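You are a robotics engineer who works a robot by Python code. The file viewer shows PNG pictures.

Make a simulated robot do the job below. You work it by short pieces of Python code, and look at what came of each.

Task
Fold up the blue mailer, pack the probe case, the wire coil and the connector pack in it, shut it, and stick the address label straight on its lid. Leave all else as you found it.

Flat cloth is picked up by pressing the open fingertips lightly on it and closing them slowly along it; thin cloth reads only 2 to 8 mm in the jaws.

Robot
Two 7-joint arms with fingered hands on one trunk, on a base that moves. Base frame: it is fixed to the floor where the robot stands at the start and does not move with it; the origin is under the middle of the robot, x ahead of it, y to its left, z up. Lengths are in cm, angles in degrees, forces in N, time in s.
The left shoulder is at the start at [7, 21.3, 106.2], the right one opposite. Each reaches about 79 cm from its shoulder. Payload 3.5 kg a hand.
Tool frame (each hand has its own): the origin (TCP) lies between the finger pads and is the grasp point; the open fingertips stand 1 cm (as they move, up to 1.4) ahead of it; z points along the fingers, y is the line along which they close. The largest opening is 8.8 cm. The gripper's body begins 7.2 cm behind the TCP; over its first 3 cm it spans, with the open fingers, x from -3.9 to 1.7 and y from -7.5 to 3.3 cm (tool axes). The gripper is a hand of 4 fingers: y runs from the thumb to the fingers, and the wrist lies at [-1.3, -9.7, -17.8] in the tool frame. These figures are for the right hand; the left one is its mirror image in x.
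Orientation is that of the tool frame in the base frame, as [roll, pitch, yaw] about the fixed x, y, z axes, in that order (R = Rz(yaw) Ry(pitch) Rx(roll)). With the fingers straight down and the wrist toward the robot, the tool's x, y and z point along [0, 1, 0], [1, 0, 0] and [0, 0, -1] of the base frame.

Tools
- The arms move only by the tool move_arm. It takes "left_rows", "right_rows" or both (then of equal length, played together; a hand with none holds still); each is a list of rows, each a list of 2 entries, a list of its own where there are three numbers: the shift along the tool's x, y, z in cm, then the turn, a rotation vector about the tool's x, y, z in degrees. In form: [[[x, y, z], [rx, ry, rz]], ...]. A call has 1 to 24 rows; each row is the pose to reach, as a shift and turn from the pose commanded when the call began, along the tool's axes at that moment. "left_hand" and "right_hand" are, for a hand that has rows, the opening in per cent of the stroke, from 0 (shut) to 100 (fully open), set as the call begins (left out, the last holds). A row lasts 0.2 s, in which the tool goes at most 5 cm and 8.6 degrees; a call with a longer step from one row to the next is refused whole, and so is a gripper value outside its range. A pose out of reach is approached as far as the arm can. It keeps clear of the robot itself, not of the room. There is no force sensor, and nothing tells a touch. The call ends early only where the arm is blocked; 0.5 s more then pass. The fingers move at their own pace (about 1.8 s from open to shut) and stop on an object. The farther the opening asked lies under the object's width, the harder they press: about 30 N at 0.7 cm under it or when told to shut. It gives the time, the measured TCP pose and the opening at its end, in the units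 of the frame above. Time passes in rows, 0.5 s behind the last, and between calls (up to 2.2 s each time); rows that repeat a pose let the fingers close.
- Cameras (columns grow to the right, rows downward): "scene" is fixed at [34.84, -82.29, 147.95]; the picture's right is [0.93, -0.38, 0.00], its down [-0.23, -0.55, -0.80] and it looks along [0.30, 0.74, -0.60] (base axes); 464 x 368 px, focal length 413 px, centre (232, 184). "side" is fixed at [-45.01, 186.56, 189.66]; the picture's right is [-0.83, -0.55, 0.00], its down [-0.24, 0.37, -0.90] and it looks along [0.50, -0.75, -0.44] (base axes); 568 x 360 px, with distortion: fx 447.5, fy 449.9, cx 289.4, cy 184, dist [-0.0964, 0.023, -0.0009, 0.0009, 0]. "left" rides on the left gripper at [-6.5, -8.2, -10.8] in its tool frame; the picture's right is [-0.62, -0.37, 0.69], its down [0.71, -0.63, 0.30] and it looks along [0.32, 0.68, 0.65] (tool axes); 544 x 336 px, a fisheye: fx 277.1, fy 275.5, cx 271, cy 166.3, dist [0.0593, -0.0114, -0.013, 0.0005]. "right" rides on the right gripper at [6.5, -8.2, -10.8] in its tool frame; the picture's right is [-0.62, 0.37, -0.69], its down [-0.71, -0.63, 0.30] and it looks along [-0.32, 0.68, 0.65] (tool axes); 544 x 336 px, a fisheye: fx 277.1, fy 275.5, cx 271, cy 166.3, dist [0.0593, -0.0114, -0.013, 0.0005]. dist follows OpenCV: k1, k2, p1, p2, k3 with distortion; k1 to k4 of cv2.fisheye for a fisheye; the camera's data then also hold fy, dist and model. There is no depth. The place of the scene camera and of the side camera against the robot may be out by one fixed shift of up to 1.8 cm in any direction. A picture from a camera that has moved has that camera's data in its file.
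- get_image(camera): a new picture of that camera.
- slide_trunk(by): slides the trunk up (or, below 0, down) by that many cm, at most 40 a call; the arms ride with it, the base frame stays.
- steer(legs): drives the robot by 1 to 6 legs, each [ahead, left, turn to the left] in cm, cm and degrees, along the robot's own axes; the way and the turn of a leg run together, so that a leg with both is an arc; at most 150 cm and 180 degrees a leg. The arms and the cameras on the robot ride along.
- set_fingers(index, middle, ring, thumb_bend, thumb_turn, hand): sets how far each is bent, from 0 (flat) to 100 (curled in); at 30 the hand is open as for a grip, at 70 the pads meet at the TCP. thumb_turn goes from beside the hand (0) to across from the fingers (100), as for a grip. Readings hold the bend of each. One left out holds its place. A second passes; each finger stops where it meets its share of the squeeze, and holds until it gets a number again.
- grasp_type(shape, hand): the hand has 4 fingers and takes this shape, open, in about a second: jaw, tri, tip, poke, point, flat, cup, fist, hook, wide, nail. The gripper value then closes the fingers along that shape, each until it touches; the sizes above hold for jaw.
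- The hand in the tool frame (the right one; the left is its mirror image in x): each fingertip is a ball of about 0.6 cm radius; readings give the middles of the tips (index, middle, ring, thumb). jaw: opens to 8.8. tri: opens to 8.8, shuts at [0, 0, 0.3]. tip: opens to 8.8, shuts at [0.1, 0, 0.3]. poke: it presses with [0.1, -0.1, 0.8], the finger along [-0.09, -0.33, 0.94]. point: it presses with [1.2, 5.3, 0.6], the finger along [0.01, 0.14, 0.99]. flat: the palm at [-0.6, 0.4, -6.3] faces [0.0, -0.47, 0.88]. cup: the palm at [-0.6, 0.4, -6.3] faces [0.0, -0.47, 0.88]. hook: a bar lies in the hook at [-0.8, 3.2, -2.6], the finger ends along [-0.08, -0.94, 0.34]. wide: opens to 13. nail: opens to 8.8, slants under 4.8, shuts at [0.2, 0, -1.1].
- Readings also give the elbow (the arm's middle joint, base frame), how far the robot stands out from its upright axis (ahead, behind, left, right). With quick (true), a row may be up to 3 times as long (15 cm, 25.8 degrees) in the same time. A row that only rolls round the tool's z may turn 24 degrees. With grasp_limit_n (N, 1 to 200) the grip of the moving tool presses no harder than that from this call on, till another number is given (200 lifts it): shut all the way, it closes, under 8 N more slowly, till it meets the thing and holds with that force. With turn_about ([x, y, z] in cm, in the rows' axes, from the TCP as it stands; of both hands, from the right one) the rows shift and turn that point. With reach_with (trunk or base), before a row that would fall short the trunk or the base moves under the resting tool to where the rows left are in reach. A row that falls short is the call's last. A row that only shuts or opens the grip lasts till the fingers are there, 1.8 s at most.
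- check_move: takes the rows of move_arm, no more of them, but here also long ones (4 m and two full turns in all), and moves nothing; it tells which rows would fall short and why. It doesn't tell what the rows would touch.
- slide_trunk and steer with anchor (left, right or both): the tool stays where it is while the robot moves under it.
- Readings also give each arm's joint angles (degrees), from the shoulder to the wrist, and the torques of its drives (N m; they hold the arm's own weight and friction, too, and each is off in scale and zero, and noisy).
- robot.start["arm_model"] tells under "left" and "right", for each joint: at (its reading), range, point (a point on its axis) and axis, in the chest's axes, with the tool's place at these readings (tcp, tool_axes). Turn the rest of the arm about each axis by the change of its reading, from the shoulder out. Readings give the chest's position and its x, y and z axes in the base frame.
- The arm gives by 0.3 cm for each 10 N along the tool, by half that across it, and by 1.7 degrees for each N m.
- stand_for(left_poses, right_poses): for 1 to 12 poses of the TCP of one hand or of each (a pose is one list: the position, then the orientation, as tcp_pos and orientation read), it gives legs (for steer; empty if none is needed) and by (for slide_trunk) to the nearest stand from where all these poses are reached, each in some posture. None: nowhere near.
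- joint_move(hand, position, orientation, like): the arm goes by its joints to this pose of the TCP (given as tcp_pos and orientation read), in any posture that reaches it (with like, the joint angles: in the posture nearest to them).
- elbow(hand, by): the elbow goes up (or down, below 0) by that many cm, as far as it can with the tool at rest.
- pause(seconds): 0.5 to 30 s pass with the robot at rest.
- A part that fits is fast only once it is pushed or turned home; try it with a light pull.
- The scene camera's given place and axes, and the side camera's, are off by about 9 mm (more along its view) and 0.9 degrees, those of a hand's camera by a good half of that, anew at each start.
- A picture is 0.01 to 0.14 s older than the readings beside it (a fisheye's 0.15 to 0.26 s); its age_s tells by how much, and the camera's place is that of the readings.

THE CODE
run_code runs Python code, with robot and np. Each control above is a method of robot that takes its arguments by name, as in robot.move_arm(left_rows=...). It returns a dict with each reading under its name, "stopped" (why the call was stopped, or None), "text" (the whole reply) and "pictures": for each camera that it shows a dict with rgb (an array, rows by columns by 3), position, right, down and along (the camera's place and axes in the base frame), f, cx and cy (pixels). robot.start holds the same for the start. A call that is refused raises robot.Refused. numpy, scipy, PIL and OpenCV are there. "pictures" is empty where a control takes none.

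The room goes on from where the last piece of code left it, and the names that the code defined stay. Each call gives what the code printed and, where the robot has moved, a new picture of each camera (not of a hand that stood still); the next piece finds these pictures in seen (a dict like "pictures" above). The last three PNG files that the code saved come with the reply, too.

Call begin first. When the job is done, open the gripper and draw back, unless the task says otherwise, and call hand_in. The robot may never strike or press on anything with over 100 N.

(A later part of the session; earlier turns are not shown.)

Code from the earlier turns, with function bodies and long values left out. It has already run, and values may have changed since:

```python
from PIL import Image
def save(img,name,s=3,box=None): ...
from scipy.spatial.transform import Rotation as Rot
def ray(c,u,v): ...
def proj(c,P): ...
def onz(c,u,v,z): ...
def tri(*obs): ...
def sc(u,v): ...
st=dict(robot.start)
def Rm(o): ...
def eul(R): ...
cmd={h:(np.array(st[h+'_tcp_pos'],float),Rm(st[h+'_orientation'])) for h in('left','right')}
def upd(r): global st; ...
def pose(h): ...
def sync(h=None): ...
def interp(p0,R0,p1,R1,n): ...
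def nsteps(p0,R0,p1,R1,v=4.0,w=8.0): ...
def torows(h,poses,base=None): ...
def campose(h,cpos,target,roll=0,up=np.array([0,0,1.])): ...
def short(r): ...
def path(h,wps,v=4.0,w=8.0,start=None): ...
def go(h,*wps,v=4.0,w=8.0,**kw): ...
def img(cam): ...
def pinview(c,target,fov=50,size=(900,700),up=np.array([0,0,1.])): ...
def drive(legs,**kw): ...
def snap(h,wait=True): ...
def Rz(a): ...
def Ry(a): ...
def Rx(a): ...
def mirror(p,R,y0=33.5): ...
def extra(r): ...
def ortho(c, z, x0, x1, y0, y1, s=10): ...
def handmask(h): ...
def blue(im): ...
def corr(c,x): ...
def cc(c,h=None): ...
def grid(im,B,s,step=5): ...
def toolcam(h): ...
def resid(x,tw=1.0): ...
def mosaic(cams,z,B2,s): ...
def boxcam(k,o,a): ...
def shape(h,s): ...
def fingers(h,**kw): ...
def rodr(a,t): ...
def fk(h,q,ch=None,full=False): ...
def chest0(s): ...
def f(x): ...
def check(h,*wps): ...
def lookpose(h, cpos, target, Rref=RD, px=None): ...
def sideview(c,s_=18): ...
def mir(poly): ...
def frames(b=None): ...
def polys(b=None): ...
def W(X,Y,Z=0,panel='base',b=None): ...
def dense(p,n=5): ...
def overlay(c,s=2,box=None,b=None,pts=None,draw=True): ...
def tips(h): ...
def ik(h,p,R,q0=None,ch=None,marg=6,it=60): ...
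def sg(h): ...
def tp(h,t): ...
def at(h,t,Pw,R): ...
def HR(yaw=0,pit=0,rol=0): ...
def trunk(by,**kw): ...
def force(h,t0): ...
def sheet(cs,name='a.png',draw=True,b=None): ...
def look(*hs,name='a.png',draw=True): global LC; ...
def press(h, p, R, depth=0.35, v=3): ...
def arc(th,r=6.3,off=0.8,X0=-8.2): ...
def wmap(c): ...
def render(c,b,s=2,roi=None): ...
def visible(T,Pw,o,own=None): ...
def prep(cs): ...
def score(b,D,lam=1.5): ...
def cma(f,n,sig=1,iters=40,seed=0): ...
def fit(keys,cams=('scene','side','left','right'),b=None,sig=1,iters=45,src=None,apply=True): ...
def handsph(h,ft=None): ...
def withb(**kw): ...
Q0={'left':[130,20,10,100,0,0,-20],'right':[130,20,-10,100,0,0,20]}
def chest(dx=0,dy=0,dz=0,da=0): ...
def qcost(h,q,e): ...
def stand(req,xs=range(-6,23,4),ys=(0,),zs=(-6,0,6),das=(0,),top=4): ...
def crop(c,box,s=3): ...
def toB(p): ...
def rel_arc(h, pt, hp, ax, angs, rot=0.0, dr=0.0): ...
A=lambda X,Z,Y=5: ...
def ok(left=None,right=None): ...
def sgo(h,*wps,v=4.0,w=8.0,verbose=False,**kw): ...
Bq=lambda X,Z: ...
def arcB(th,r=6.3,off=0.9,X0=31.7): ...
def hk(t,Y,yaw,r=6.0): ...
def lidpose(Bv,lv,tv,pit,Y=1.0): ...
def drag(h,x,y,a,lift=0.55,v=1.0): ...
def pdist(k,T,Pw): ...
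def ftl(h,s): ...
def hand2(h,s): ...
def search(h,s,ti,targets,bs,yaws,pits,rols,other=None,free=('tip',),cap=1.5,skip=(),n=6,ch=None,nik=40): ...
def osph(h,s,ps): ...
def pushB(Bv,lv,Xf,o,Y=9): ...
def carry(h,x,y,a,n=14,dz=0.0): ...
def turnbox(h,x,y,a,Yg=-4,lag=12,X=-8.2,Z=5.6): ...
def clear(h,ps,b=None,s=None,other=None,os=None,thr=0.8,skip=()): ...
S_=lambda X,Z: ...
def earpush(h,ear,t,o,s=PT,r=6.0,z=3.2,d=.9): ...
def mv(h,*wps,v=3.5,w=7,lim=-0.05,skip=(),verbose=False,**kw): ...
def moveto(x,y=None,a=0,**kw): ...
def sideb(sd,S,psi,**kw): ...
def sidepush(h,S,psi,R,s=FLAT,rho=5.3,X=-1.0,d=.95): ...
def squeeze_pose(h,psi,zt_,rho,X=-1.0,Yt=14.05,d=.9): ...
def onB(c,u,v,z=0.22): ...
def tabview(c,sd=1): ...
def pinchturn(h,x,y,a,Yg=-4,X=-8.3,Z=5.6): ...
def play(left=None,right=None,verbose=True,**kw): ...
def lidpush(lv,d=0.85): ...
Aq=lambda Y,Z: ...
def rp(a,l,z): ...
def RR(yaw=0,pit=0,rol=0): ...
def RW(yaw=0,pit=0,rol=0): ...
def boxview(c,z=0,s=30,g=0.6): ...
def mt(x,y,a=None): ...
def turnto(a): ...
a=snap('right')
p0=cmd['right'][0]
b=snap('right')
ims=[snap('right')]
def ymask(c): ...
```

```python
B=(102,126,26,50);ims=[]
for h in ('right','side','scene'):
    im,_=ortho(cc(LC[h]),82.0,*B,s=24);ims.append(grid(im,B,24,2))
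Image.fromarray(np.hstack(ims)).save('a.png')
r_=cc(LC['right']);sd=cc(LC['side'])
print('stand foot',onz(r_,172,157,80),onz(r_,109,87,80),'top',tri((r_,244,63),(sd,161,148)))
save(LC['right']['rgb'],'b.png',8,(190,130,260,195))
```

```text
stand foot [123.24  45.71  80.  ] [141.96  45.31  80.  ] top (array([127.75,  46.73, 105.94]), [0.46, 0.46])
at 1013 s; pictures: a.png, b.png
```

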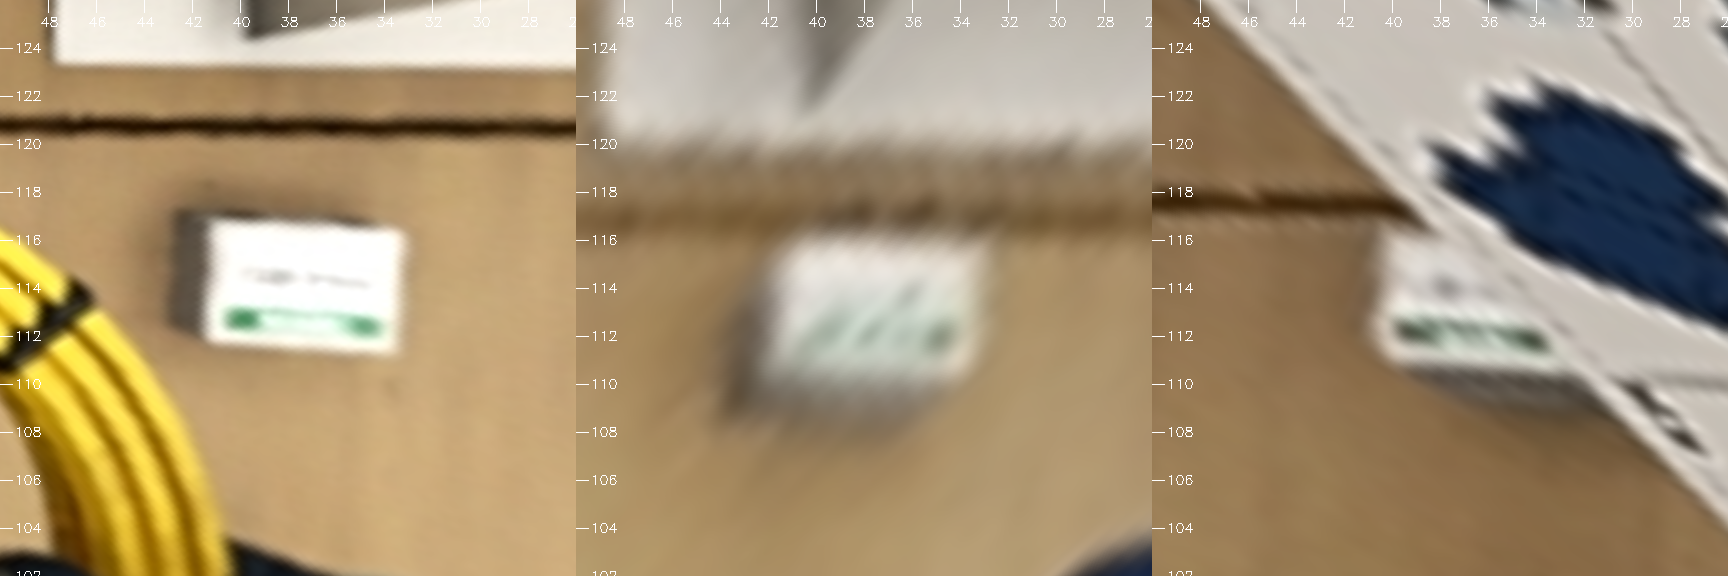

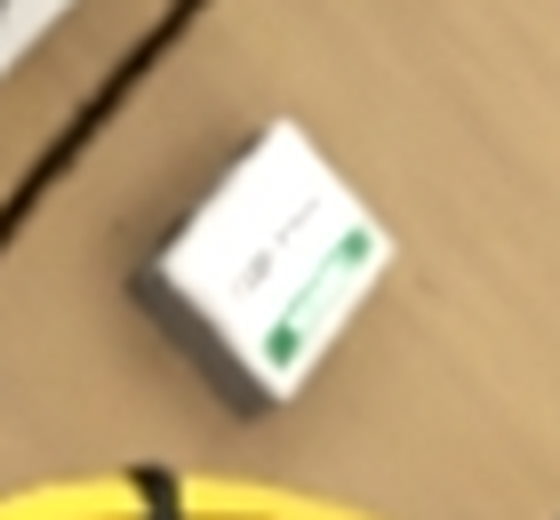

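```python
from scipy.optimize import least_squares
from scipy import ndimage as ndi
def coilfit(c,name='a.png'):
    im=c['rgb'].astype(float);m=(im[...,0]>90)&(im[...,2]<0.33*im[...,0])&(im[...,1]>0.65*im[...,0]);m[:175]=0;m[:,310:]=0
    m=ndi.binary_closing(np.pad(m,6,mode='edge'),iterations=3)[6:-6,6:-6]
    e=m&~ndi.binary_erosion(m,border_value=1);vv,uu=np.nonzero(e)
    k=~((uu>232)&(vv<275)&(vv>200))&(vv<333);uu,vv=uu[k],vv[k]
    p,R=c['tcp'];k2=cc(c);D=np.array([R.T@ray(k2,u,v)[1] for u,v in zip(uu,vv)]);o=R.T@(np.array(k2['position'])-p)
    th=np.linspace(0,2*np.pi,240,endpoint=False)
    def ring(x): return x[:3]+Rot.from_rotvec([x[3],x[4],0],degrees=True).apply(np.stack([3.97*np.cos(th),3.97*np.sin(th),0*th],1))
    def res(x):
        Q=ring(x)-o;d=np.linalg.norm(np.cross(D[:,None],Q[None]),axis=2).min(1);return d-x[5]
    best=None
    for a in(-25,0,25):
      for b in (-25,0,25):
        s=least_squares(lambda x:np.r_[res(x),0.3*np.linalg.norm(ring(x)-[0,-0.1,0.1],axis=1).min()],[0,-4,0.3,a,b,.75],loss='soft_l1',f_scale=.05)
        if best is None or s.cost<best.cost: best=s
    x=best.x;print(x.round(2),best.cost)
    out=c['rgb'].copy();out[vv,uu]=(255,0,0)
    for q in proj(k2,ring(x)@R.T+p):
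        if 0<=q[1]<335: out[int(q[1]+.5),int(q[0]+.5)]=(0,0,255)
    save(out,name,4,(110,170,320,336));return x
xc=coilfit(LC['right'])
```

```text
[  5.45  -6.39  -8.57 -81.13  60.91   0.  ] 0.11842834964891062
Traceback (most recent call last):
  File "code144", line 23, in <module>
    xc=coilfit(LC['right'])
  File "code144", line 21, in coilfit
    if 0<=q[1]<335: out[int(q[1]+.5),int(q[0]+.5)]=(0,0,255)
                    ~~~^^^^^^^^^^^^^^^^^^^^^^^^^^^
IndexError: index 647 is out of bounds for axis 1 with size 544
at 1013 s; pictures: none, as the robot has not moved
```

```python
def coilfit(c,name='a.png'):
    im=c['rgb'].astype(float);m=(im[...,0]>90)&(im[...,2]<0.33*im[...,0])&(im[...,1]>0.65*im[...,0]);m[:175]=0;m[:,310:]=0
    m=ndi.binary_closing(np.pad(m,6,mode='edge'),iterations=3)[6:-6,6:-6]
    e=m&~ndi.binary_erosion(m,border_value=1);vv,uu=np.nonzero(e)
    k=~((uu>232)&(vv<275)&(vv>200))&(vv<333);uu,vv=uu[k],vv[k]
    p,R=c['tcp'];k2=cc(c);D=np.array([R.T@ray(k2,u,v)[1] for u,v in zip(uu,vv)]);o=R.T@(np.array(k2['position'])-p)
    th=np.linspace(0,2*np.pi,240,endpoint=False)
    def ring(x): return x[:3]+Rot.from_rotvec([x[3],x[4],0],degrees=True).apply(np.stack([3.97*np.cos(th),3.97*np.sin(th),0*th],1))
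    def res(x):
        Q=ring(x)-o;d=np.linalg.norm(np.cross(D[:,None],Q[None]),axis=2).min(1);return d-x[5]
    out_=[]
    for a in(-25,0,25):
      for b in (-25,0,25):
        s=least_squares(lambda x:np.r_[res(x),0.5*np.linalg.norm(ring(x)-[0,-0.1,0.1],axis=1).min()],[0,-4,0.3,a,b,.75],bounds=([-2,-5,-3,-60,-60,.55],[2,-2,4,60,60,1]),loss='soft_l1',f_scale=.05)
        out_.append((s.cost,s.x))
    out_.sort(key=lambda t:t[0])
    for t in out_[:9:2]: print(round(t[0],2),t[1].round(2))
    x=out_[0][1]
    out=c['rgb'].copy();out[vv,uu]=(255,0,0)
    for q in proj(k2,ring(x)@R.T+p):
        if 0<=q[1]<335: out[int(q[1]+.5),int(q[0]+.5)]=(0,0,255)
    save(out,name,4,(110,170,320,336));return x
xc=coilfit(LC['right'])
save(LC['side']['rgb'],'b.png',8,(80,120,160,185))
```

```text
2.04 [ 0.48 -4.06  0.49 -0.76 -2.08  0.59]
2.04 [ 0.48 -4.06  0.48 -0.76 -2.08  0.59]
2.04 [ 0.49 -4.07  0.48 -0.72 -2.05  0.59]
2.04 [ 0.49 -4.07  0.48 -0.72 -2.05  0.59]
3.7 [  0.93  -4.15   1.36 -26.13 -45.9    0.62]
at 1013 s; pictures: a.png, b.png
```

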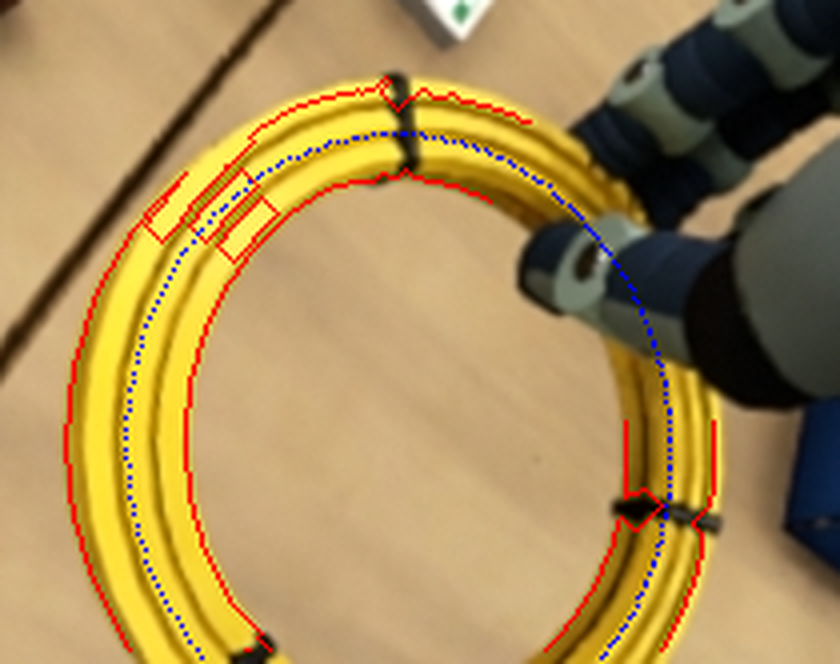

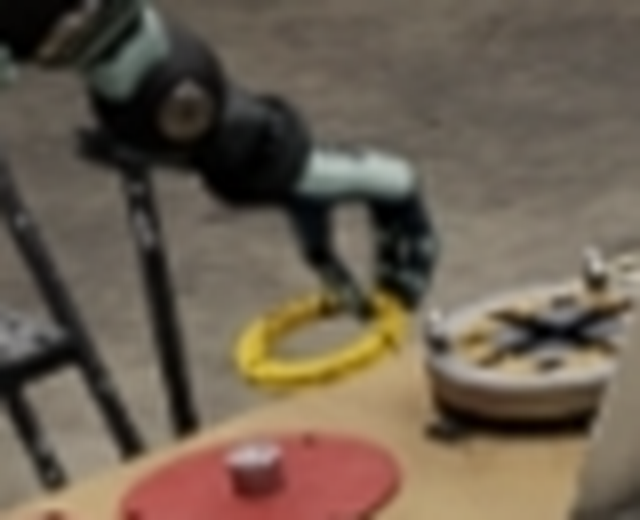

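```python
Rp=HR(-60);pp=W(-1.25,5.2,1.3)-Rp@np.array([0.45,-4.05,0]);print(toB(pp))
wps=[(pp+[-4,1,11],Rp),(pp+[0,0,8],Rp),(pp,Rp)]
print(clear('right',wps,None,None,thr=2))
def stand2(h,ps,xs,ys,hs,zs,top=5):
    x0,y0,a0=st['robot x, y, heading'];z0=st['chest position'][2];res=[]
    for x in xs:
      for y in ys:
        for a in hs:
          for z in zs:
            ch=chest(x-x0,y-y0,z-z0,a-a0);q=Q0[h];cs=[];qs=[]
            for p,R in ps:
                q,e=ik(h,p,R,q0=q,ch=ch,it=40);cs.append(qcost(h,q,e));qs.append(q.round().astype(int).tolist())
            res.append((round(float(max(cs)-0.01*min(min(q[3] for q in qs),90)),2),x,y,a,z,qs))
    res.sort(key=lambda r:r[0])
    for r in res[:top]: print(r)
stand2('right',[wps[0],wps[2]],(52,60,68),(112,),(-60,-40,-20),(106,113))
Rk=RW(-3.6);pk=np.array([114.1,37,81.3])
stand2('right',[(pk+[0,0,9],Rk),(pk,Rk)],(85,93,101),(112,),(-60,-40,-20),(100,106,113))
```

```text
[0.39 1.47 1.3 ]
base/tip1:0.2@2 base/tip0:0.3@2 table/tip1:0.3@2 base/tip3:0.4@2 table/tip0:0.4@2 table/tip3:0.5@2 base/tip2:0.6@2 table/tip2:0.6@2 base/f1:1.2@2 table/f1:1.2@2 base/f0:1.3@2 table/f0:1.4@2
(-0.84, 60, 112, -40, 113, [[142, 29, -36, 95, -18, -4, -19], [120, 33, -22, 84, -16, 5, -15]])
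(-0.82, 52, 112, -40, 106, [[145, 21, -28, 90, -10, -14, -10], [126, 23, -19, 82, -9, -4, -6]])
(-0.78, 68, 112, -40, 113, [[148, 35, -48, 96, -25, -6, -27], [125, 42, -30, 87, -22, 4, -25]])
(-0.77, 52, 112, -40, 113, [[136, 23, -26, 90, -11, -5, -10], [114, 24, -15, 77, -9, 1, -5]])
(-0.77, 68, 112, -60, 106, [[140, 19, -20, 83, -17, -19, -18], [122, 18, -13, 77, -15, -8, -16]])
(2.56, 101, 112, -20, 113, [[143, 66, -43, 53, -46, -45, -52], [129, 77, -11, 53, -15, -46, -81]])
(2.86, 93, 112, -20, 106, [[144, 58, -30, 53, -32, -52, -52], [130, 65, -15, 53, -21, -46, -65]])
(3.12, 101, 112, -20, 106, [[155, 61, -50, 54, -46, -52, -48], [142, 68, -39, 54, -41, -45, -58]])
(3.57, 93, 112, -20, 100, [[154, 56, -28, 53, -18, -60, -59], [144, 61, -24, 56, -20, -50, -62]])
(6.57, 101, 112, -20, 100, [[164, 57, -50, 53, -41, -60, -48], [153, 63, -48, 56, -43, -50, -53]])
at 1013 s; pictures: none, as the robot has not moved
```

```python
turnto(-40);mt(100,119);mt(58,113.5)
sgo('right',(np.array([66,68,108.]),HR(-50)))
trunk(-10)
print(st['right_elbow'],st['right_joint angles'])
mv('right',(pp+[-4,10,14],Rp),lim=1)
look()
fit('x y a B lid tuck dL',cams=('scene','side'))
print(st['right_elbow'],st['right_joint angles'])
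sheet([LC['side'],LC['right']])
```

```text
t=1015.6 stop=None
 left: [191.85 109.79 113.78] [169.7  -0.4  50. ] w=5.26 err=[0. 0. 0.] rot=[0. 0. 0.]
 right: [166.97  75.44 112.48] [172.    0.1  49.6] w=0.38 err=[0. 0. 0.] rot=[0. 0. 0.] [140.38, 123.37, -39.7]
t=1018.6 stop=None
 left: [151.   104.64 113.89] [169.7  -0.5  49.8] w=5.26 err=[0. 0. 0.] rot=[0. 0. 0.]
 right: [125.9   70.37 112.32] [172.1   0.   49.4] w=0.32 err=[0. 0. 0.] rot=[0. 0. 0.] [100.16, 118.54, -40.2]
t=1021.9 stop=None
 left: [108.26  98.93 113.78] [169.8  -0.4  49.2] w=5.26 err=[0. 0. 0.] rot=[0. 0. 0.]
 right: [ 82.63  65.01 112.43] [172.    0.   48.6] w=0.3 err=[0. 0. 0.] rot=[0. 0. 0.] [57.33, 113.28, -40.7]
Traceback (most recent call last):
  File "code147", line 2, in <module>
    sgo('right',(np.array([66,68,108.]),HR(-50)))
    ~~~^^^^^^^^^^^^^^^^^^^^^^^^^^^^^^^^^^^^^^^^^^
  File "code45", line 9, in sgo
    ps=path(h,wps,v,w);ok(**{h:ps});return play(**{h:ps},verbose=verbose,**kw)
                       ~~^^^^^^^^^^
  File "code45", line 7, in ok
    if 'short' in t: raise RuntimeError('CHECK: '+' | '.join(l for l in t.split('\n') if 'short' in l)[:600])
                     ^^^^^^^^^^^^^^^^^^^^^^^^^^^^^^^^^^^^^^^^^^^^^^^^^^^^^^^^^^^^^^^^^^^^^^^^^^^^^^^^^^^^^^^^
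RuntimeError: CHECK: right hand would fall short: row 4, 5 (row 4: joint 4 at its end (1 is at the shoulder); short by 1.0 cm and 0.0 degrees; the last pose is in reach with the trunk moved by -10.0 cm; with reach_with the robot looks for a place from which the rows are in reach)
at 1022 s; pictures: scene, right, left, side
```

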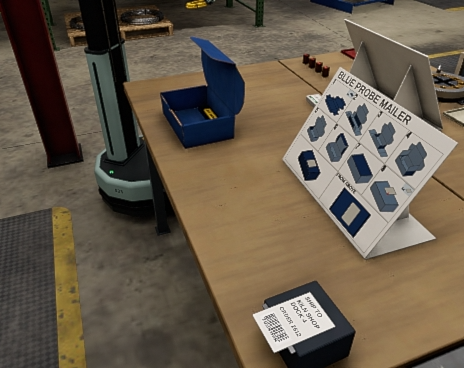

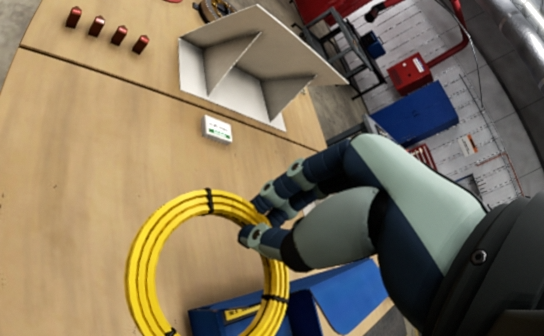

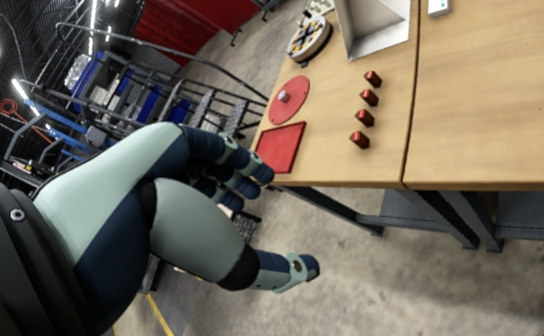

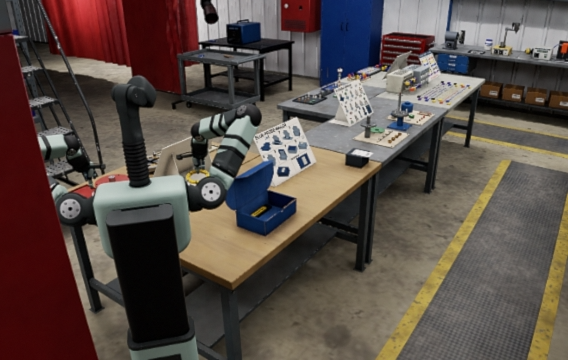

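```python
sgo('right',(np.array([62,56,112.]),HR(-55)))
trunk(-10)
print(st['right_elbow'],st['right_joint angles'])
mv('right',(pp+[-4,6,13],Rp),lim=1)
look()
fit('x y a B lid tuck dL',cams=('scene','side'))
print(st['right_elbow'],st['right_joint angles'])
sheet([LC['side'],LC['right']])
```

```text
t=1026.8 stop=None
 left: [108.27  98.89 103.84] [169.7  -0.4  49.2] w=5.26 err=[0. 0. 0.] rot=[0. 0. 0.]
 right: [ 61.8   56.01 102.33] [179.7   0.1  36.2] w=0.31 err=[0. 0. 0.] rot=[0. 0. 0.] [57.23, 113.32, 113.15]
[57.76, 83.71, 139.88] [157.0, -2.8, -53.3, 127.7, -38.2, -2.0, -16.9]
{'x': 67.8, 'y': 37.5, 'a': 0.2, 'B': 88.5, 'lid': -2.3, 'tuck': 76.2, 'dL': -2.8} 2983
[59.26, 73.16, 132.54] [136.4, 11.1, -44.6, 102.4, -31.5, 2.0, -5.1]
at 1029 s; pictures: scene, right, left, side, a.png
```

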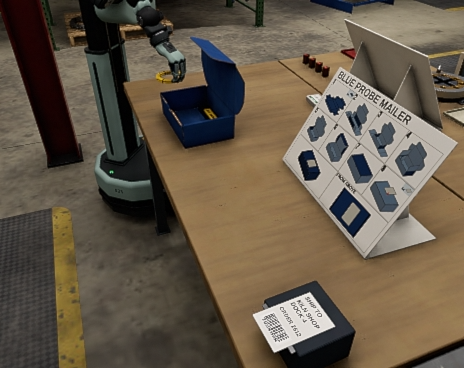

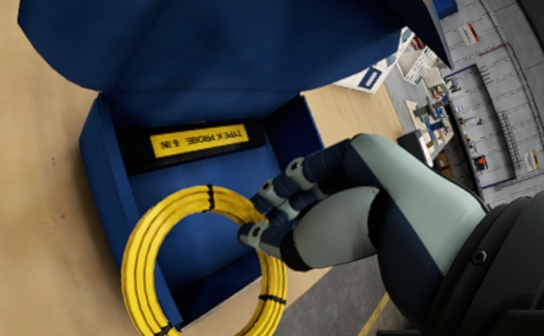

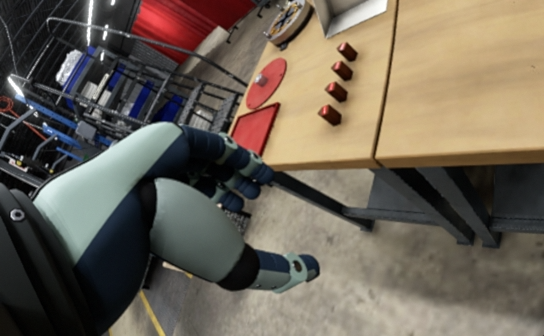

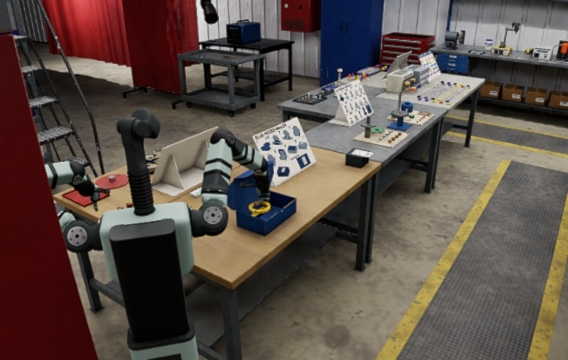

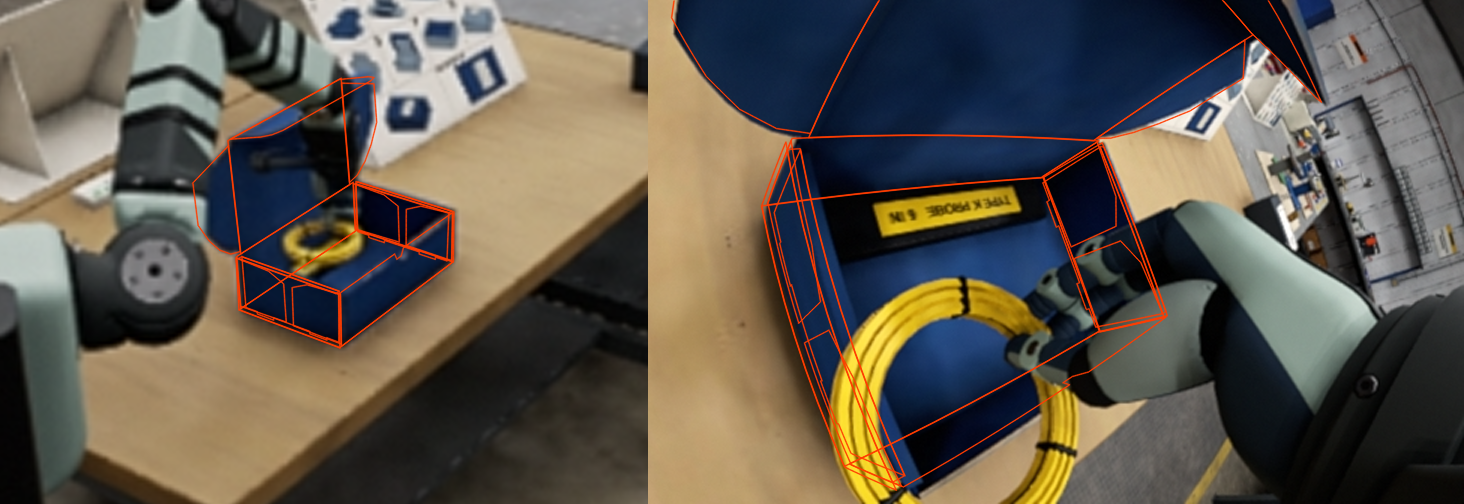

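```python
fit('x y a B lid tuck dL',cams=('scene','side','right'))
Rp=HR(-60);pp=W(-1.2,5.1,1.3)-Rp@np.array([0.45,-4.05,0])
mv('right',(pp+[0,0,8.5],Rp),v=2.5,lim=0.8);sync('right')
mv('right',(pp+[0,0,3],Rp),v=2,lim=0.8);sync('right')
look()
Image.fromarray(boxview(cc(LC['right']),1.9)).save('a.png')
print(toB(pose('right')[0]+pose('right')[1]@np.array([0.45,-4.05,0.45])))
```

```text
{'x': 67.9, 'y': 37.1, 'a': 1.8, 'B': 90.0, 'lid': -2.5, 'tuck': 70.4, 'dL': -6.8} 7233
[-1.11  4.9   3.81]
at 1032 s; pictures: scene, right, side, a.png
```

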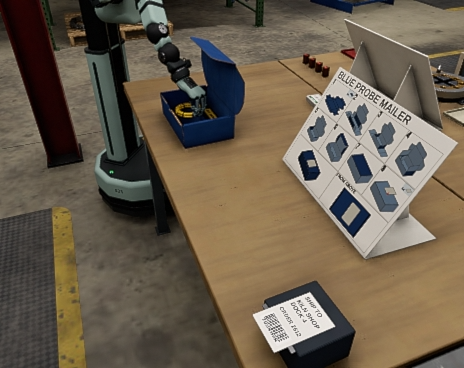

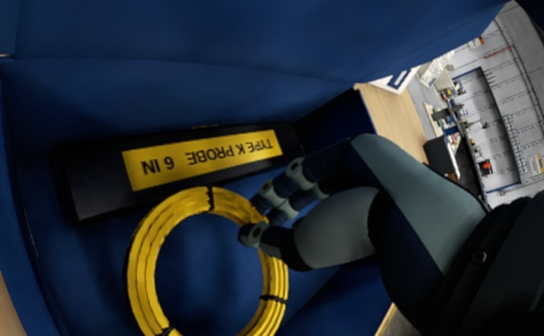

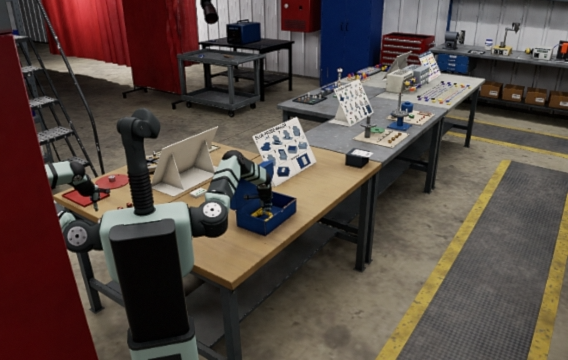

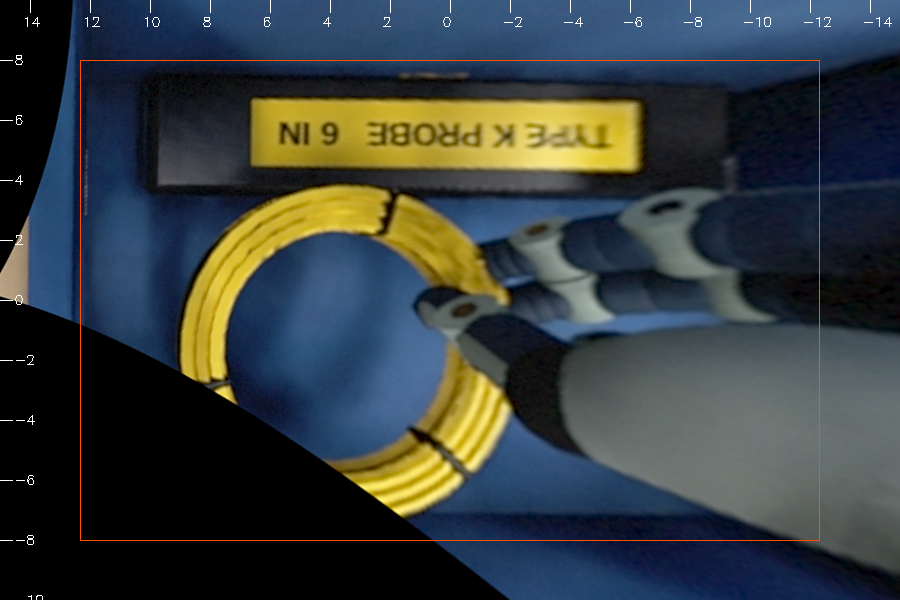

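```python
pp=W(-1.5,5.1,1.25)-Rp@np.array([0.45,-4.05,0])
go('right',(pp+[0,0,1.5],Rp),v=1,verbose=False);sync('right');t0=np.array(st['right_joint torques'])
go('right',(pp,Rp),v=.5);print(force('right',t0))
play(right=[cmd['right']]*5,right_hand=30,verbose=False)
go('right',(pp+[0,0,3],Rp),v=1,verbose=False)
mv('right',(pp+[-1.5,1,9.5],Rp),(pp+[-4,6,13],Rp),v=2.5,lim=0.8)
look()
Image.fromarray(boxview(cc(LC['right']),1.5)).save('a.png')
```

```text
t=1034.2 stop=None
 left: [108.25  98.84 103.73] [169.7  -0.4  49.1] w=5.26 err=[-0.02 -0.05 -0.11] rot=[ 0.   0.  -0.1]
 right: [67.95 38.52 81.43] [-179.9    0.    31.4] w=0.21 err=[-0.04  0.06  0.1 ] rot=[ 0.09  0.05 -0.35]
[ 0.32 -2.47  0.29]
at 1040 s; pictures: scene, right, side, a.png
```

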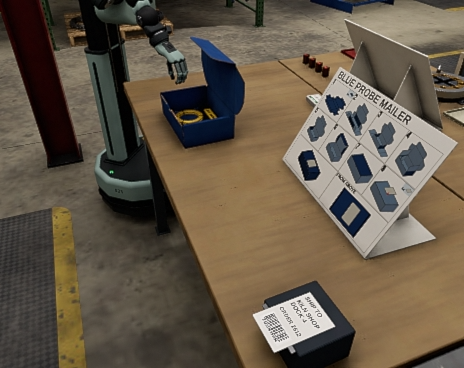

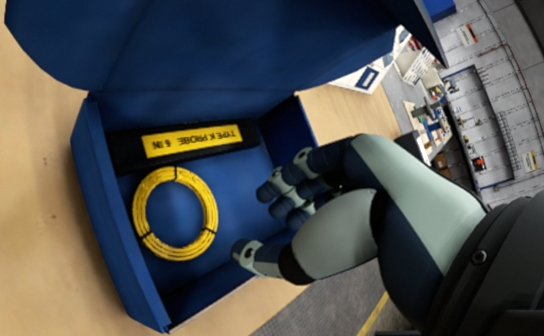

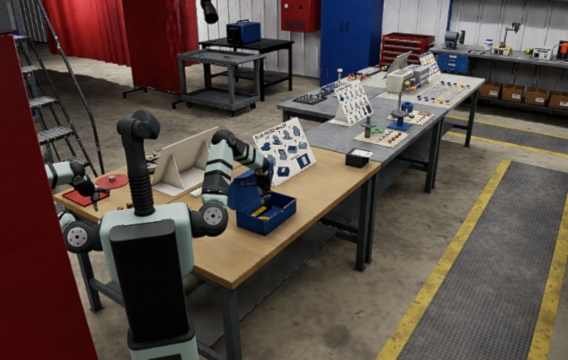

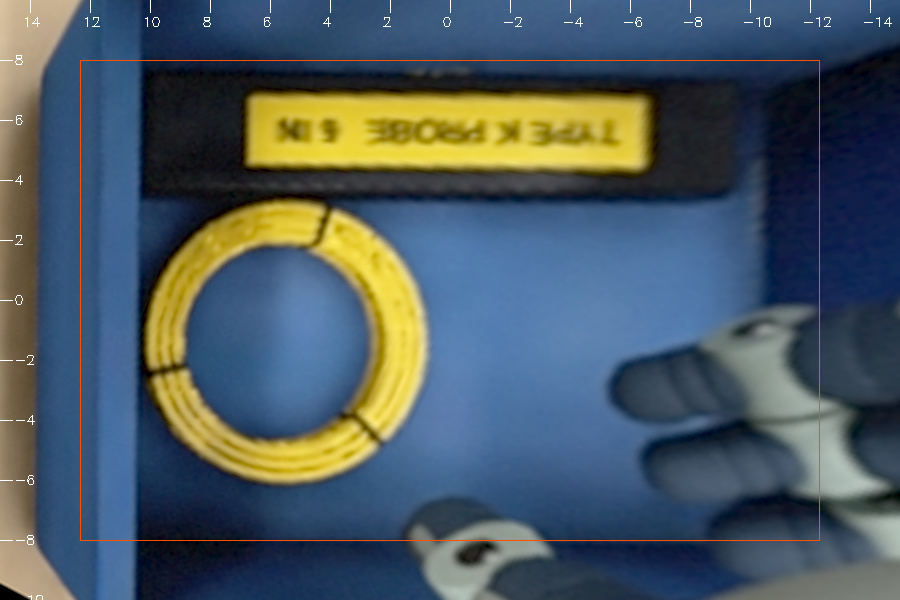

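```python
mv('right',(np.array([62,58,102.]),HR(-55)),lim=1)
trunk(10)
Rk=RW(-3.6);pk=np.array([114.1,37,81.3])
for rol in (0,-10):
    Rk=RW(-3.6,0,rol);print(rol,(Rk@np.array([-1.3,-9.7,-17.8])).round(1))
    stand2('right',[(pk+[0,0,9],Rk),(pk,Rk)],(93,99,105),(110,),(-35,-20,-5),(106,113),top=3)
```

```text
t=1042.9 stop=None
 left: [108.19  98.87 113.67] [169.8  -0.3  49.1] w=5.26 err=[0. 0. 0.] rot=[0. 0. 0.]
 right: [ 62.04  58.15 112.13] [-179.9    0.1   36.4] w=2.7 err=[0. 0. 0.] rot=[0. 0. 0.] [57.27, 113.26, 122.58]
0 [-9.8 -0.7 17.8]
(0.84, 99, 110, -20, 106, [[154, 55, -52, 62, -47, -45, -48], [139, 61, -42, 61, -45, -37, -53]])
(0.96, 93, 110, -20, 106, [[145, 53, -39, 59, -42, -45, -44], [130, 58, -29, 58, -39, -37, -51]])
(0.96, 105, 110, -35, 106, [[138, 49, -29, 59, -44, -48, -48], [124, 53, -20, 58, -41, -41, -56]])
-10 [-9.6  2.4 17.8]
(-0.71, 105, 110, -35, 106, [[142, 40, -40, 72, -45, -32, -57], [128, 45, -33, 71, -44, -23, -61]])
(-0.66, 93, 110, -20, 106, [[147, 44, -48, 72, -41, -29, -52], [133, 50, -41, 70, -41, -20, -56]])
(-0.64, 99, 110, -20, 113, [[143, 51, -54, 74, -47, -22, -59], [126, 60, -38, 68, -44, -17, -64]])
at 1043 s; pictures: scene, right, left, side
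```

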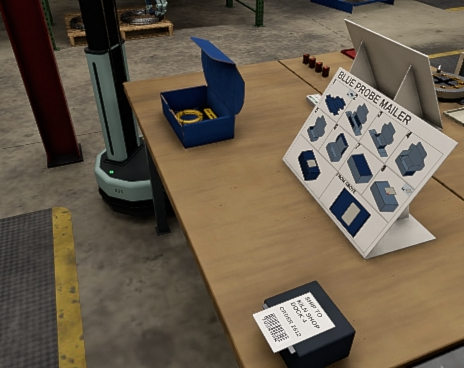

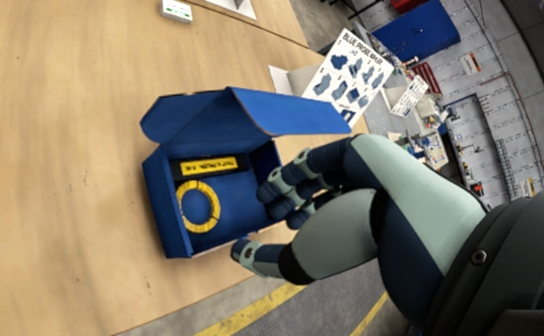

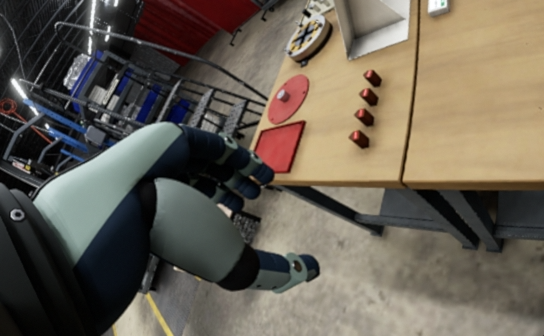

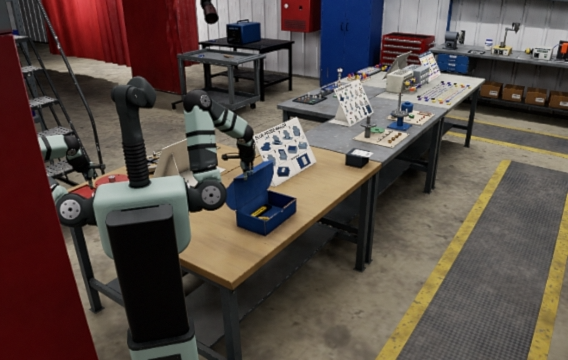

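```python
mt(100,112.5);turnto(-28);mt(100,110.5)
Rk=RW(-3.6,0,-8)
sgo('right',(np.array([108,54,111.]),RW(-25,0,-5)))
trunk(-14)
sgo('right',(pk+[-1,3,10],Rk),right_hand=85)
look()
print(st['right_elbow'],st['right_joint angles'])
B=(104,124,28,48);ims=[]
for z in (81.8,80.05):
    im,_=ortho(cc(LC['right']),z,*B,s=35);ims.append(grid(im,B,35,2))
Image.fromarray(np.hstack(ims)).save('a.png')
```

```text
t=1046.1 stop=None
 left: [150.54  98.76 113.77] [169.6  -0.4  49.2] w=5.26 err=[0. 0. 0.] rot=[0. 0. 0.]
 right: [104.37  58.   112.2 ] [179.9  -0.1  36.4] w=2.7 err=[0. 0. 0.] rot=[0. 0. 0.] [99.43, 113.59, -40.7]
t=1047.5 stop=None
 left: [152.52 110.24 113.75] [169.7  -0.4  61.9] w=5.26 err=[0. 0. 0.] rot=[0. 0. 0.]
 right: [116.22  60.34 112.11] [180.   0.  49.] w=2.7 err=[0. 0. 0.] rot=[0. 0. 0.] [99.46, 112.86, -28.0]
t=1049.0 stop=None
 left: [153.11 107.75 113.77] [169.7  -0.4  61.9] w=5.26 err=[0. 0. 0.] rot=[0. 0. 0.]
 right: [117.05  57.98 112.02] [180.   0.  49.] w=2.7 err=[0. 0. 0.] rot=[0. 0. 0.] [100.05, 110.72, -27.9]
t=1052.8 stop=None
 left: [152.98 107.81  99.73] [169.6  -0.4  61.9] w=5.26 err=[0. 0. 0.] rot=[0. 0. 0.]
 right: [107.77  54.21  97.11] [-179.9    5.    64.9] w=2.7 err=[0. 0. 0.] rot=[0. 0. 0.] [99.93, 110.91, 108.94]
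[100.9, 63.89, 124.15] [138.3, 36.5, -54.7, 77.1, -58.5, -21.2, -49.0]
at 1056 s; pictures: scene, right, left, side, a.png
```

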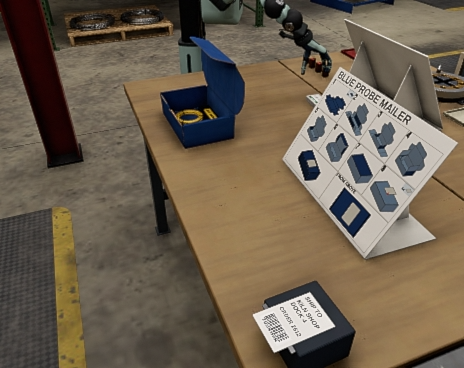

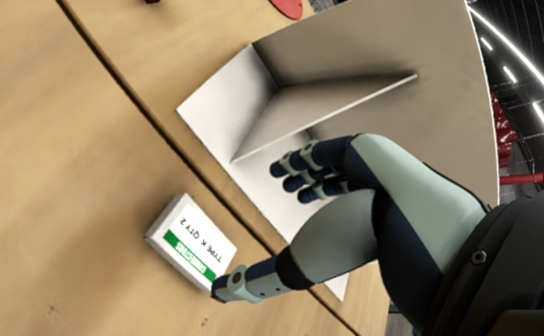

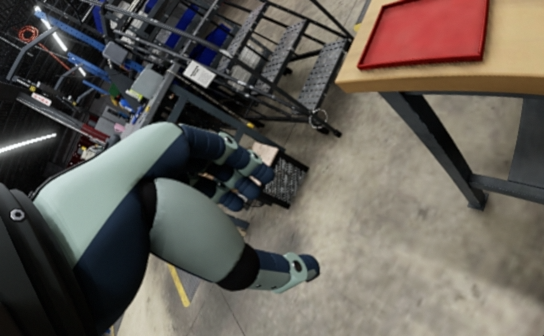

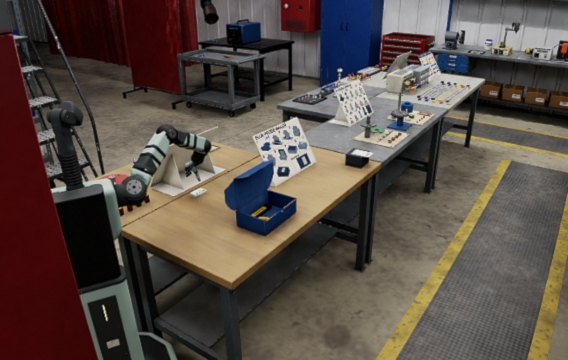

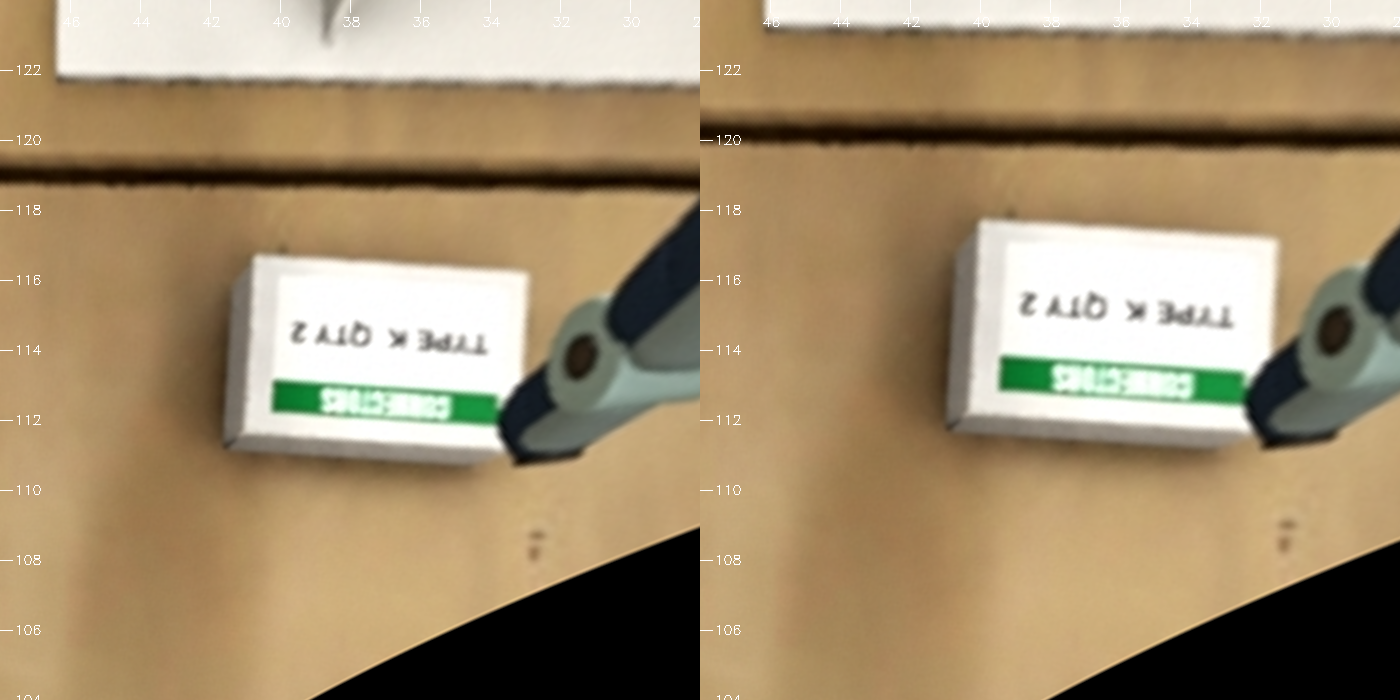

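```python
pk=np.array([113.95,37.3,81.38]);Rk=RW(-3.3,0,-8)
sync('right');sgo('right',(pk+[0,0,3],Rk),v=2.5);sync('right');go('right',(pk,Rk),v=1)
print(tips('right'))
play(right=[cmd['right']]*6,right_hand=0,grasp_limit_n=12)
print(st['right_fingertips'])
go('right',(pk+[0,0,2],Rk),v=0.8,verbose=False);sgo('right',(pk+[-3,4,10],Rk),v=2.5)
print(st['right_fingertips'],st['right_gripper_width'])
```

```text
t=1058.5 stop=None
 left: [153.01 107.81  99.8 ] [169.7  -0.5  61.9] w=5.26 err=[0.03 0.   0.07] rot=[0.14 0.04 0.  ]
 right: [114.13  37.29  81.36] [180.    7.9  86.7] w=7.52 err=[ 0.18 -0.01 -0.02] rot=[ 0.1  -0.01 -0.  ]
[[118.49  37.5   80.99]
 [118.43  36.11  81.24]
 [118.44  34.77  81.56]
 [109.73  37.55  81.06]]
t=1061.4 stop=None
 left: [153.01 107.82  99.8 ] [169.6  -0.5  61.9] w=5.26 err=[0.03 0.01 0.07] rot=[ 0.09 -0.05  0.  ]
 right: [114.12  37.28  81.32] [180.    7.9  86.7] w=4.64 err=[ 0.17 -0.02 -0.06] rot=[ 0.1  -0.01 -0.  ]
[[0.42, 2.64, 0.3], [-1.07, 2.65, 0.28], [-2.27, 2.68, 0.04], [0.12, -3.3, 0.32]]
[[0.54, 2.75, 0.29], [-1.07, 2.65, 0.28], [-2.27, 2.68, 0.04], [0.04, -3.27, 0.26]] 4.64
at 1064 s; pictures: scene, right, side
```

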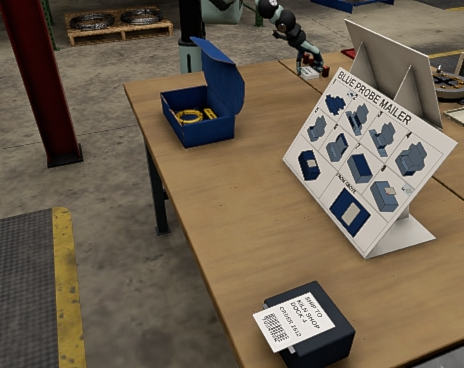

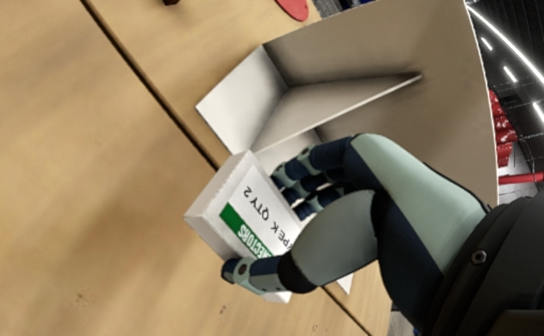

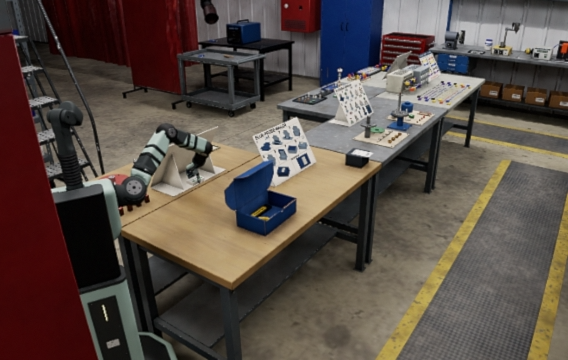

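```python
sgo('right',(np.array([116,62,98.]),RW(-20,0,-8)))
trunk(14)
mt(100,119);turnto(-15);mt(45,122);mt(16,101);mt(6,85);turnto(0);mt(4,52)
look()
print(st['right_gripper_width'],st['right_joint angles'])
```

```text
t=1068.5 stop=None
 left: [152.94 107.94 113.56] [169.9  -0.4  61.9] w=5.26 err=[0. 0. 0.] rot=[0. 0. 0.]
 right: [115.94  62.21 112.23] [-179.8    7.7   70.3] w=4.62 err=[0. 0. 0.] rot=[0. 0. 0.] [100.23, 110.89, 122.41]
t=1070.2 stop=None
 left: [152.91 116.26 113.65] [169.7  -0.5  62. ] w=5.26 err=[0. 0. 0.] rot=[0. 0. 0.]
 right: [115.87  70.31 112.25] [-179.8    7.9   70.4] w=4.62 err=[0. 0. 0.] rot=[0. 0. 0.] [99.4, 119.32, -28.0]
t=1071.6 stop=None
 left: [152.16 127.92 113.82] [169.8  -0.4  74.7] w=5.26 err=[0. 0. 0.] rot=[0. 0. 0.]
 right: [126.35  74.89 112.07] [-179.8    7.8   83.1] w=4.62 err=[0. 0. 0.] rot=[0. 0. 0.] [99.83, 119.02, -15.2]
t=1075.3 stop=None
 left: [ 97.1  130.74 113.84] [169.7  -0.4  74.6] w=5.26 err=[0. 0. 0.] rot=[0. 0. 0.]
 right: [ 71.24  77.83 112.22] [-179.9    7.8   83. ] w=4.62 err=[0. 0. 0.] rot=[0. 0. 0.] [44.86, 122.05, -15.7]
t=1078.2 stop=None
 left: [ 68.87 109.22 113.77] [169.9  -0.4  74.6] w=5.26 err=[0. 0. 0.] rot=[0. 0. 0.]
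 right: [ 42.97  56.55 112.19] [-179.5    7.8   83.1] w=4.62 err=[0. 0. 0.] rot=[0. 0. 0.] [15.73, 100.4, -15.2]
t=1080.4 stop=None
 left: [ 58.59  94.38 113.8 ] [169.7  -0.5  74.6] w=5.26 err=[0. 0. 0.] rot=[0. 0. 0.]
 right: [ 33.14  41.43 112.16] [-179.8    7.7   83.1] w=4.62 err=[0. 0. 0.] rot=[0. 0. 0.] [6.1, 85.15, -14.9]
t=1082.2 stop=None
 left: [ 54.55 107.7  113.82] [169.8  -0.4  89.5] w=5.26 err=[0. 0. 0.] rot=[0. 0. 0.]
 right: [ 43.57  50.   112.32] [-179.8    7.9   98.1] w=4.55 err=[0. 0. 0.] rot=[0. 0. 0.] [6.29, 85.31, -0.0]
t=1084.9 stop=None
 left: [ 52.29  73.93 113.97] [169.7  -0.5  89.4] w=5.26 err=[0. 0. 0.] rot=[0. 0. 0.]
 right: [ 41.18  16.3  112.26] [-179.7    7.9   98.1] w=4.55 err=[0. 0. 0.] rot=[0. 0. 0.] [3.49, 51.27, -0.5]
4.59 [161.7, -12.2, -68.6, 145.7, -55.6, -6.6, -51.2]
at 1085 s; pictures: scene, right, left, side
```

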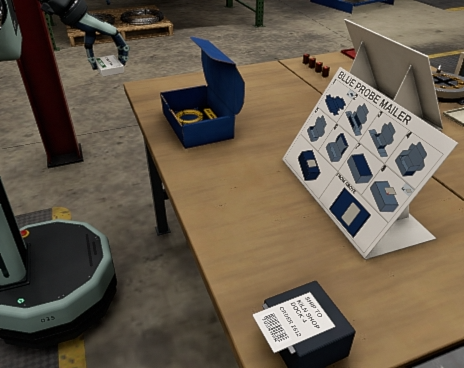

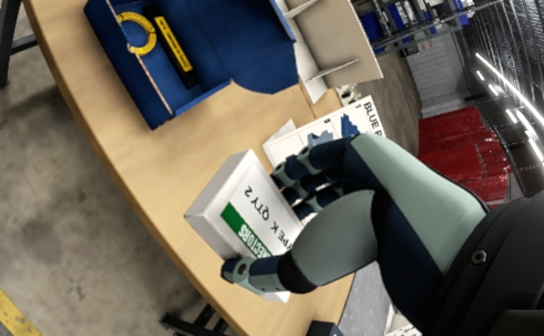

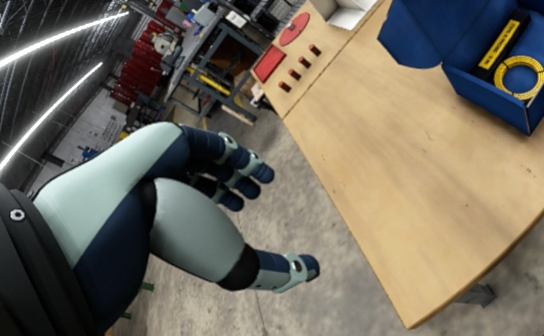

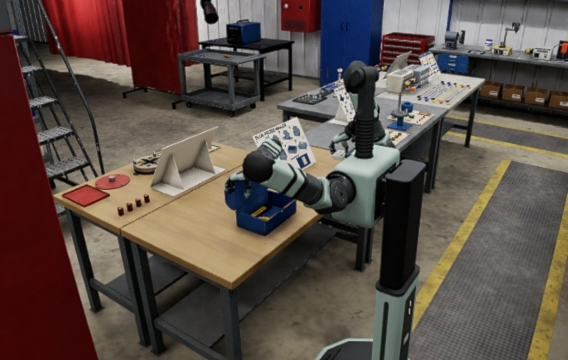

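```python
print(st['right_elbow'])
sgo('right',(np.array([54,22,110.]),RW(2,0,-8)))
print(st['right_elbow'],st['right_joint angles'])
trunk(-13)
mt(8,42)
print(st['right_elbow'],st['right_joint angles'])
look();fit('x y a B lid tuck dL dR')
mv('right',(W(-4,-5.3,12),HR(0,0,-8)),lim=1)
print(st['right_elbow'],st['right_joint angles'])
look()
c=cc(LC['right']);p,R=pose('right')
for u,vv in [(200,216),(249,149)]: print(toB(onz(c,u,vv,p[2]+0.5))-toB(p))
sheet([LC['left'],LC['right']])
```

```text
[20.97, 34.04, 150.05]
[23.65, 35.93, 148.63] [158.8, -13.6, -31.2, 129.2, -28.7, 4.5, -14.0]
t=1090.3 stop=None
 left: [ 52.32  74.03 100.86] [169.8  -0.5  89.5] w=5.26 err=[0. 0. 0.] rot=[0. 0. 0.]
 right: [53.79 22.17 96.73] [180.    7.7  92.2] w=4.59 err=[0. 0. 0.] rot=[0. 0. 0.] [7.65, 51.63, 109.83]
t=1091.9 stop=None
 left: [ 57.14  64.59 100.91] [169.7  -0.6  89.3] w=5.26 err=[0. 0. 0.] rot=[0. 0. 0.]
 right: [58.57 12.63 96.51] [180.    7.9  91.8] w=4.58 err=[0. 0. 0.] rot=[0. 0. 0.] [8.23, 42.46, -0.2]
[28.53, 26.43, 135.49] [158.1, -13.8, -30.7, 128.1, -28.1, 4.3, -13.0]
{'x': 67.9, 'y': 37.3, 'a': 0.8, 'B': 88.2, 'lid': -0.7, 'tuck': 73.2, 'dL': -1.7, 'dR': 2.5} 6788
[31.95, 27.98, 133.04] [150.6, -11.2, 20.9, 113.5, 21.1, 0.1, 12.9]
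[-2.94  3.55  0.5 ]
[2.12 3.45 0.5 ]
at 1095 s; pictures: scene, right, left, side, a.png
```

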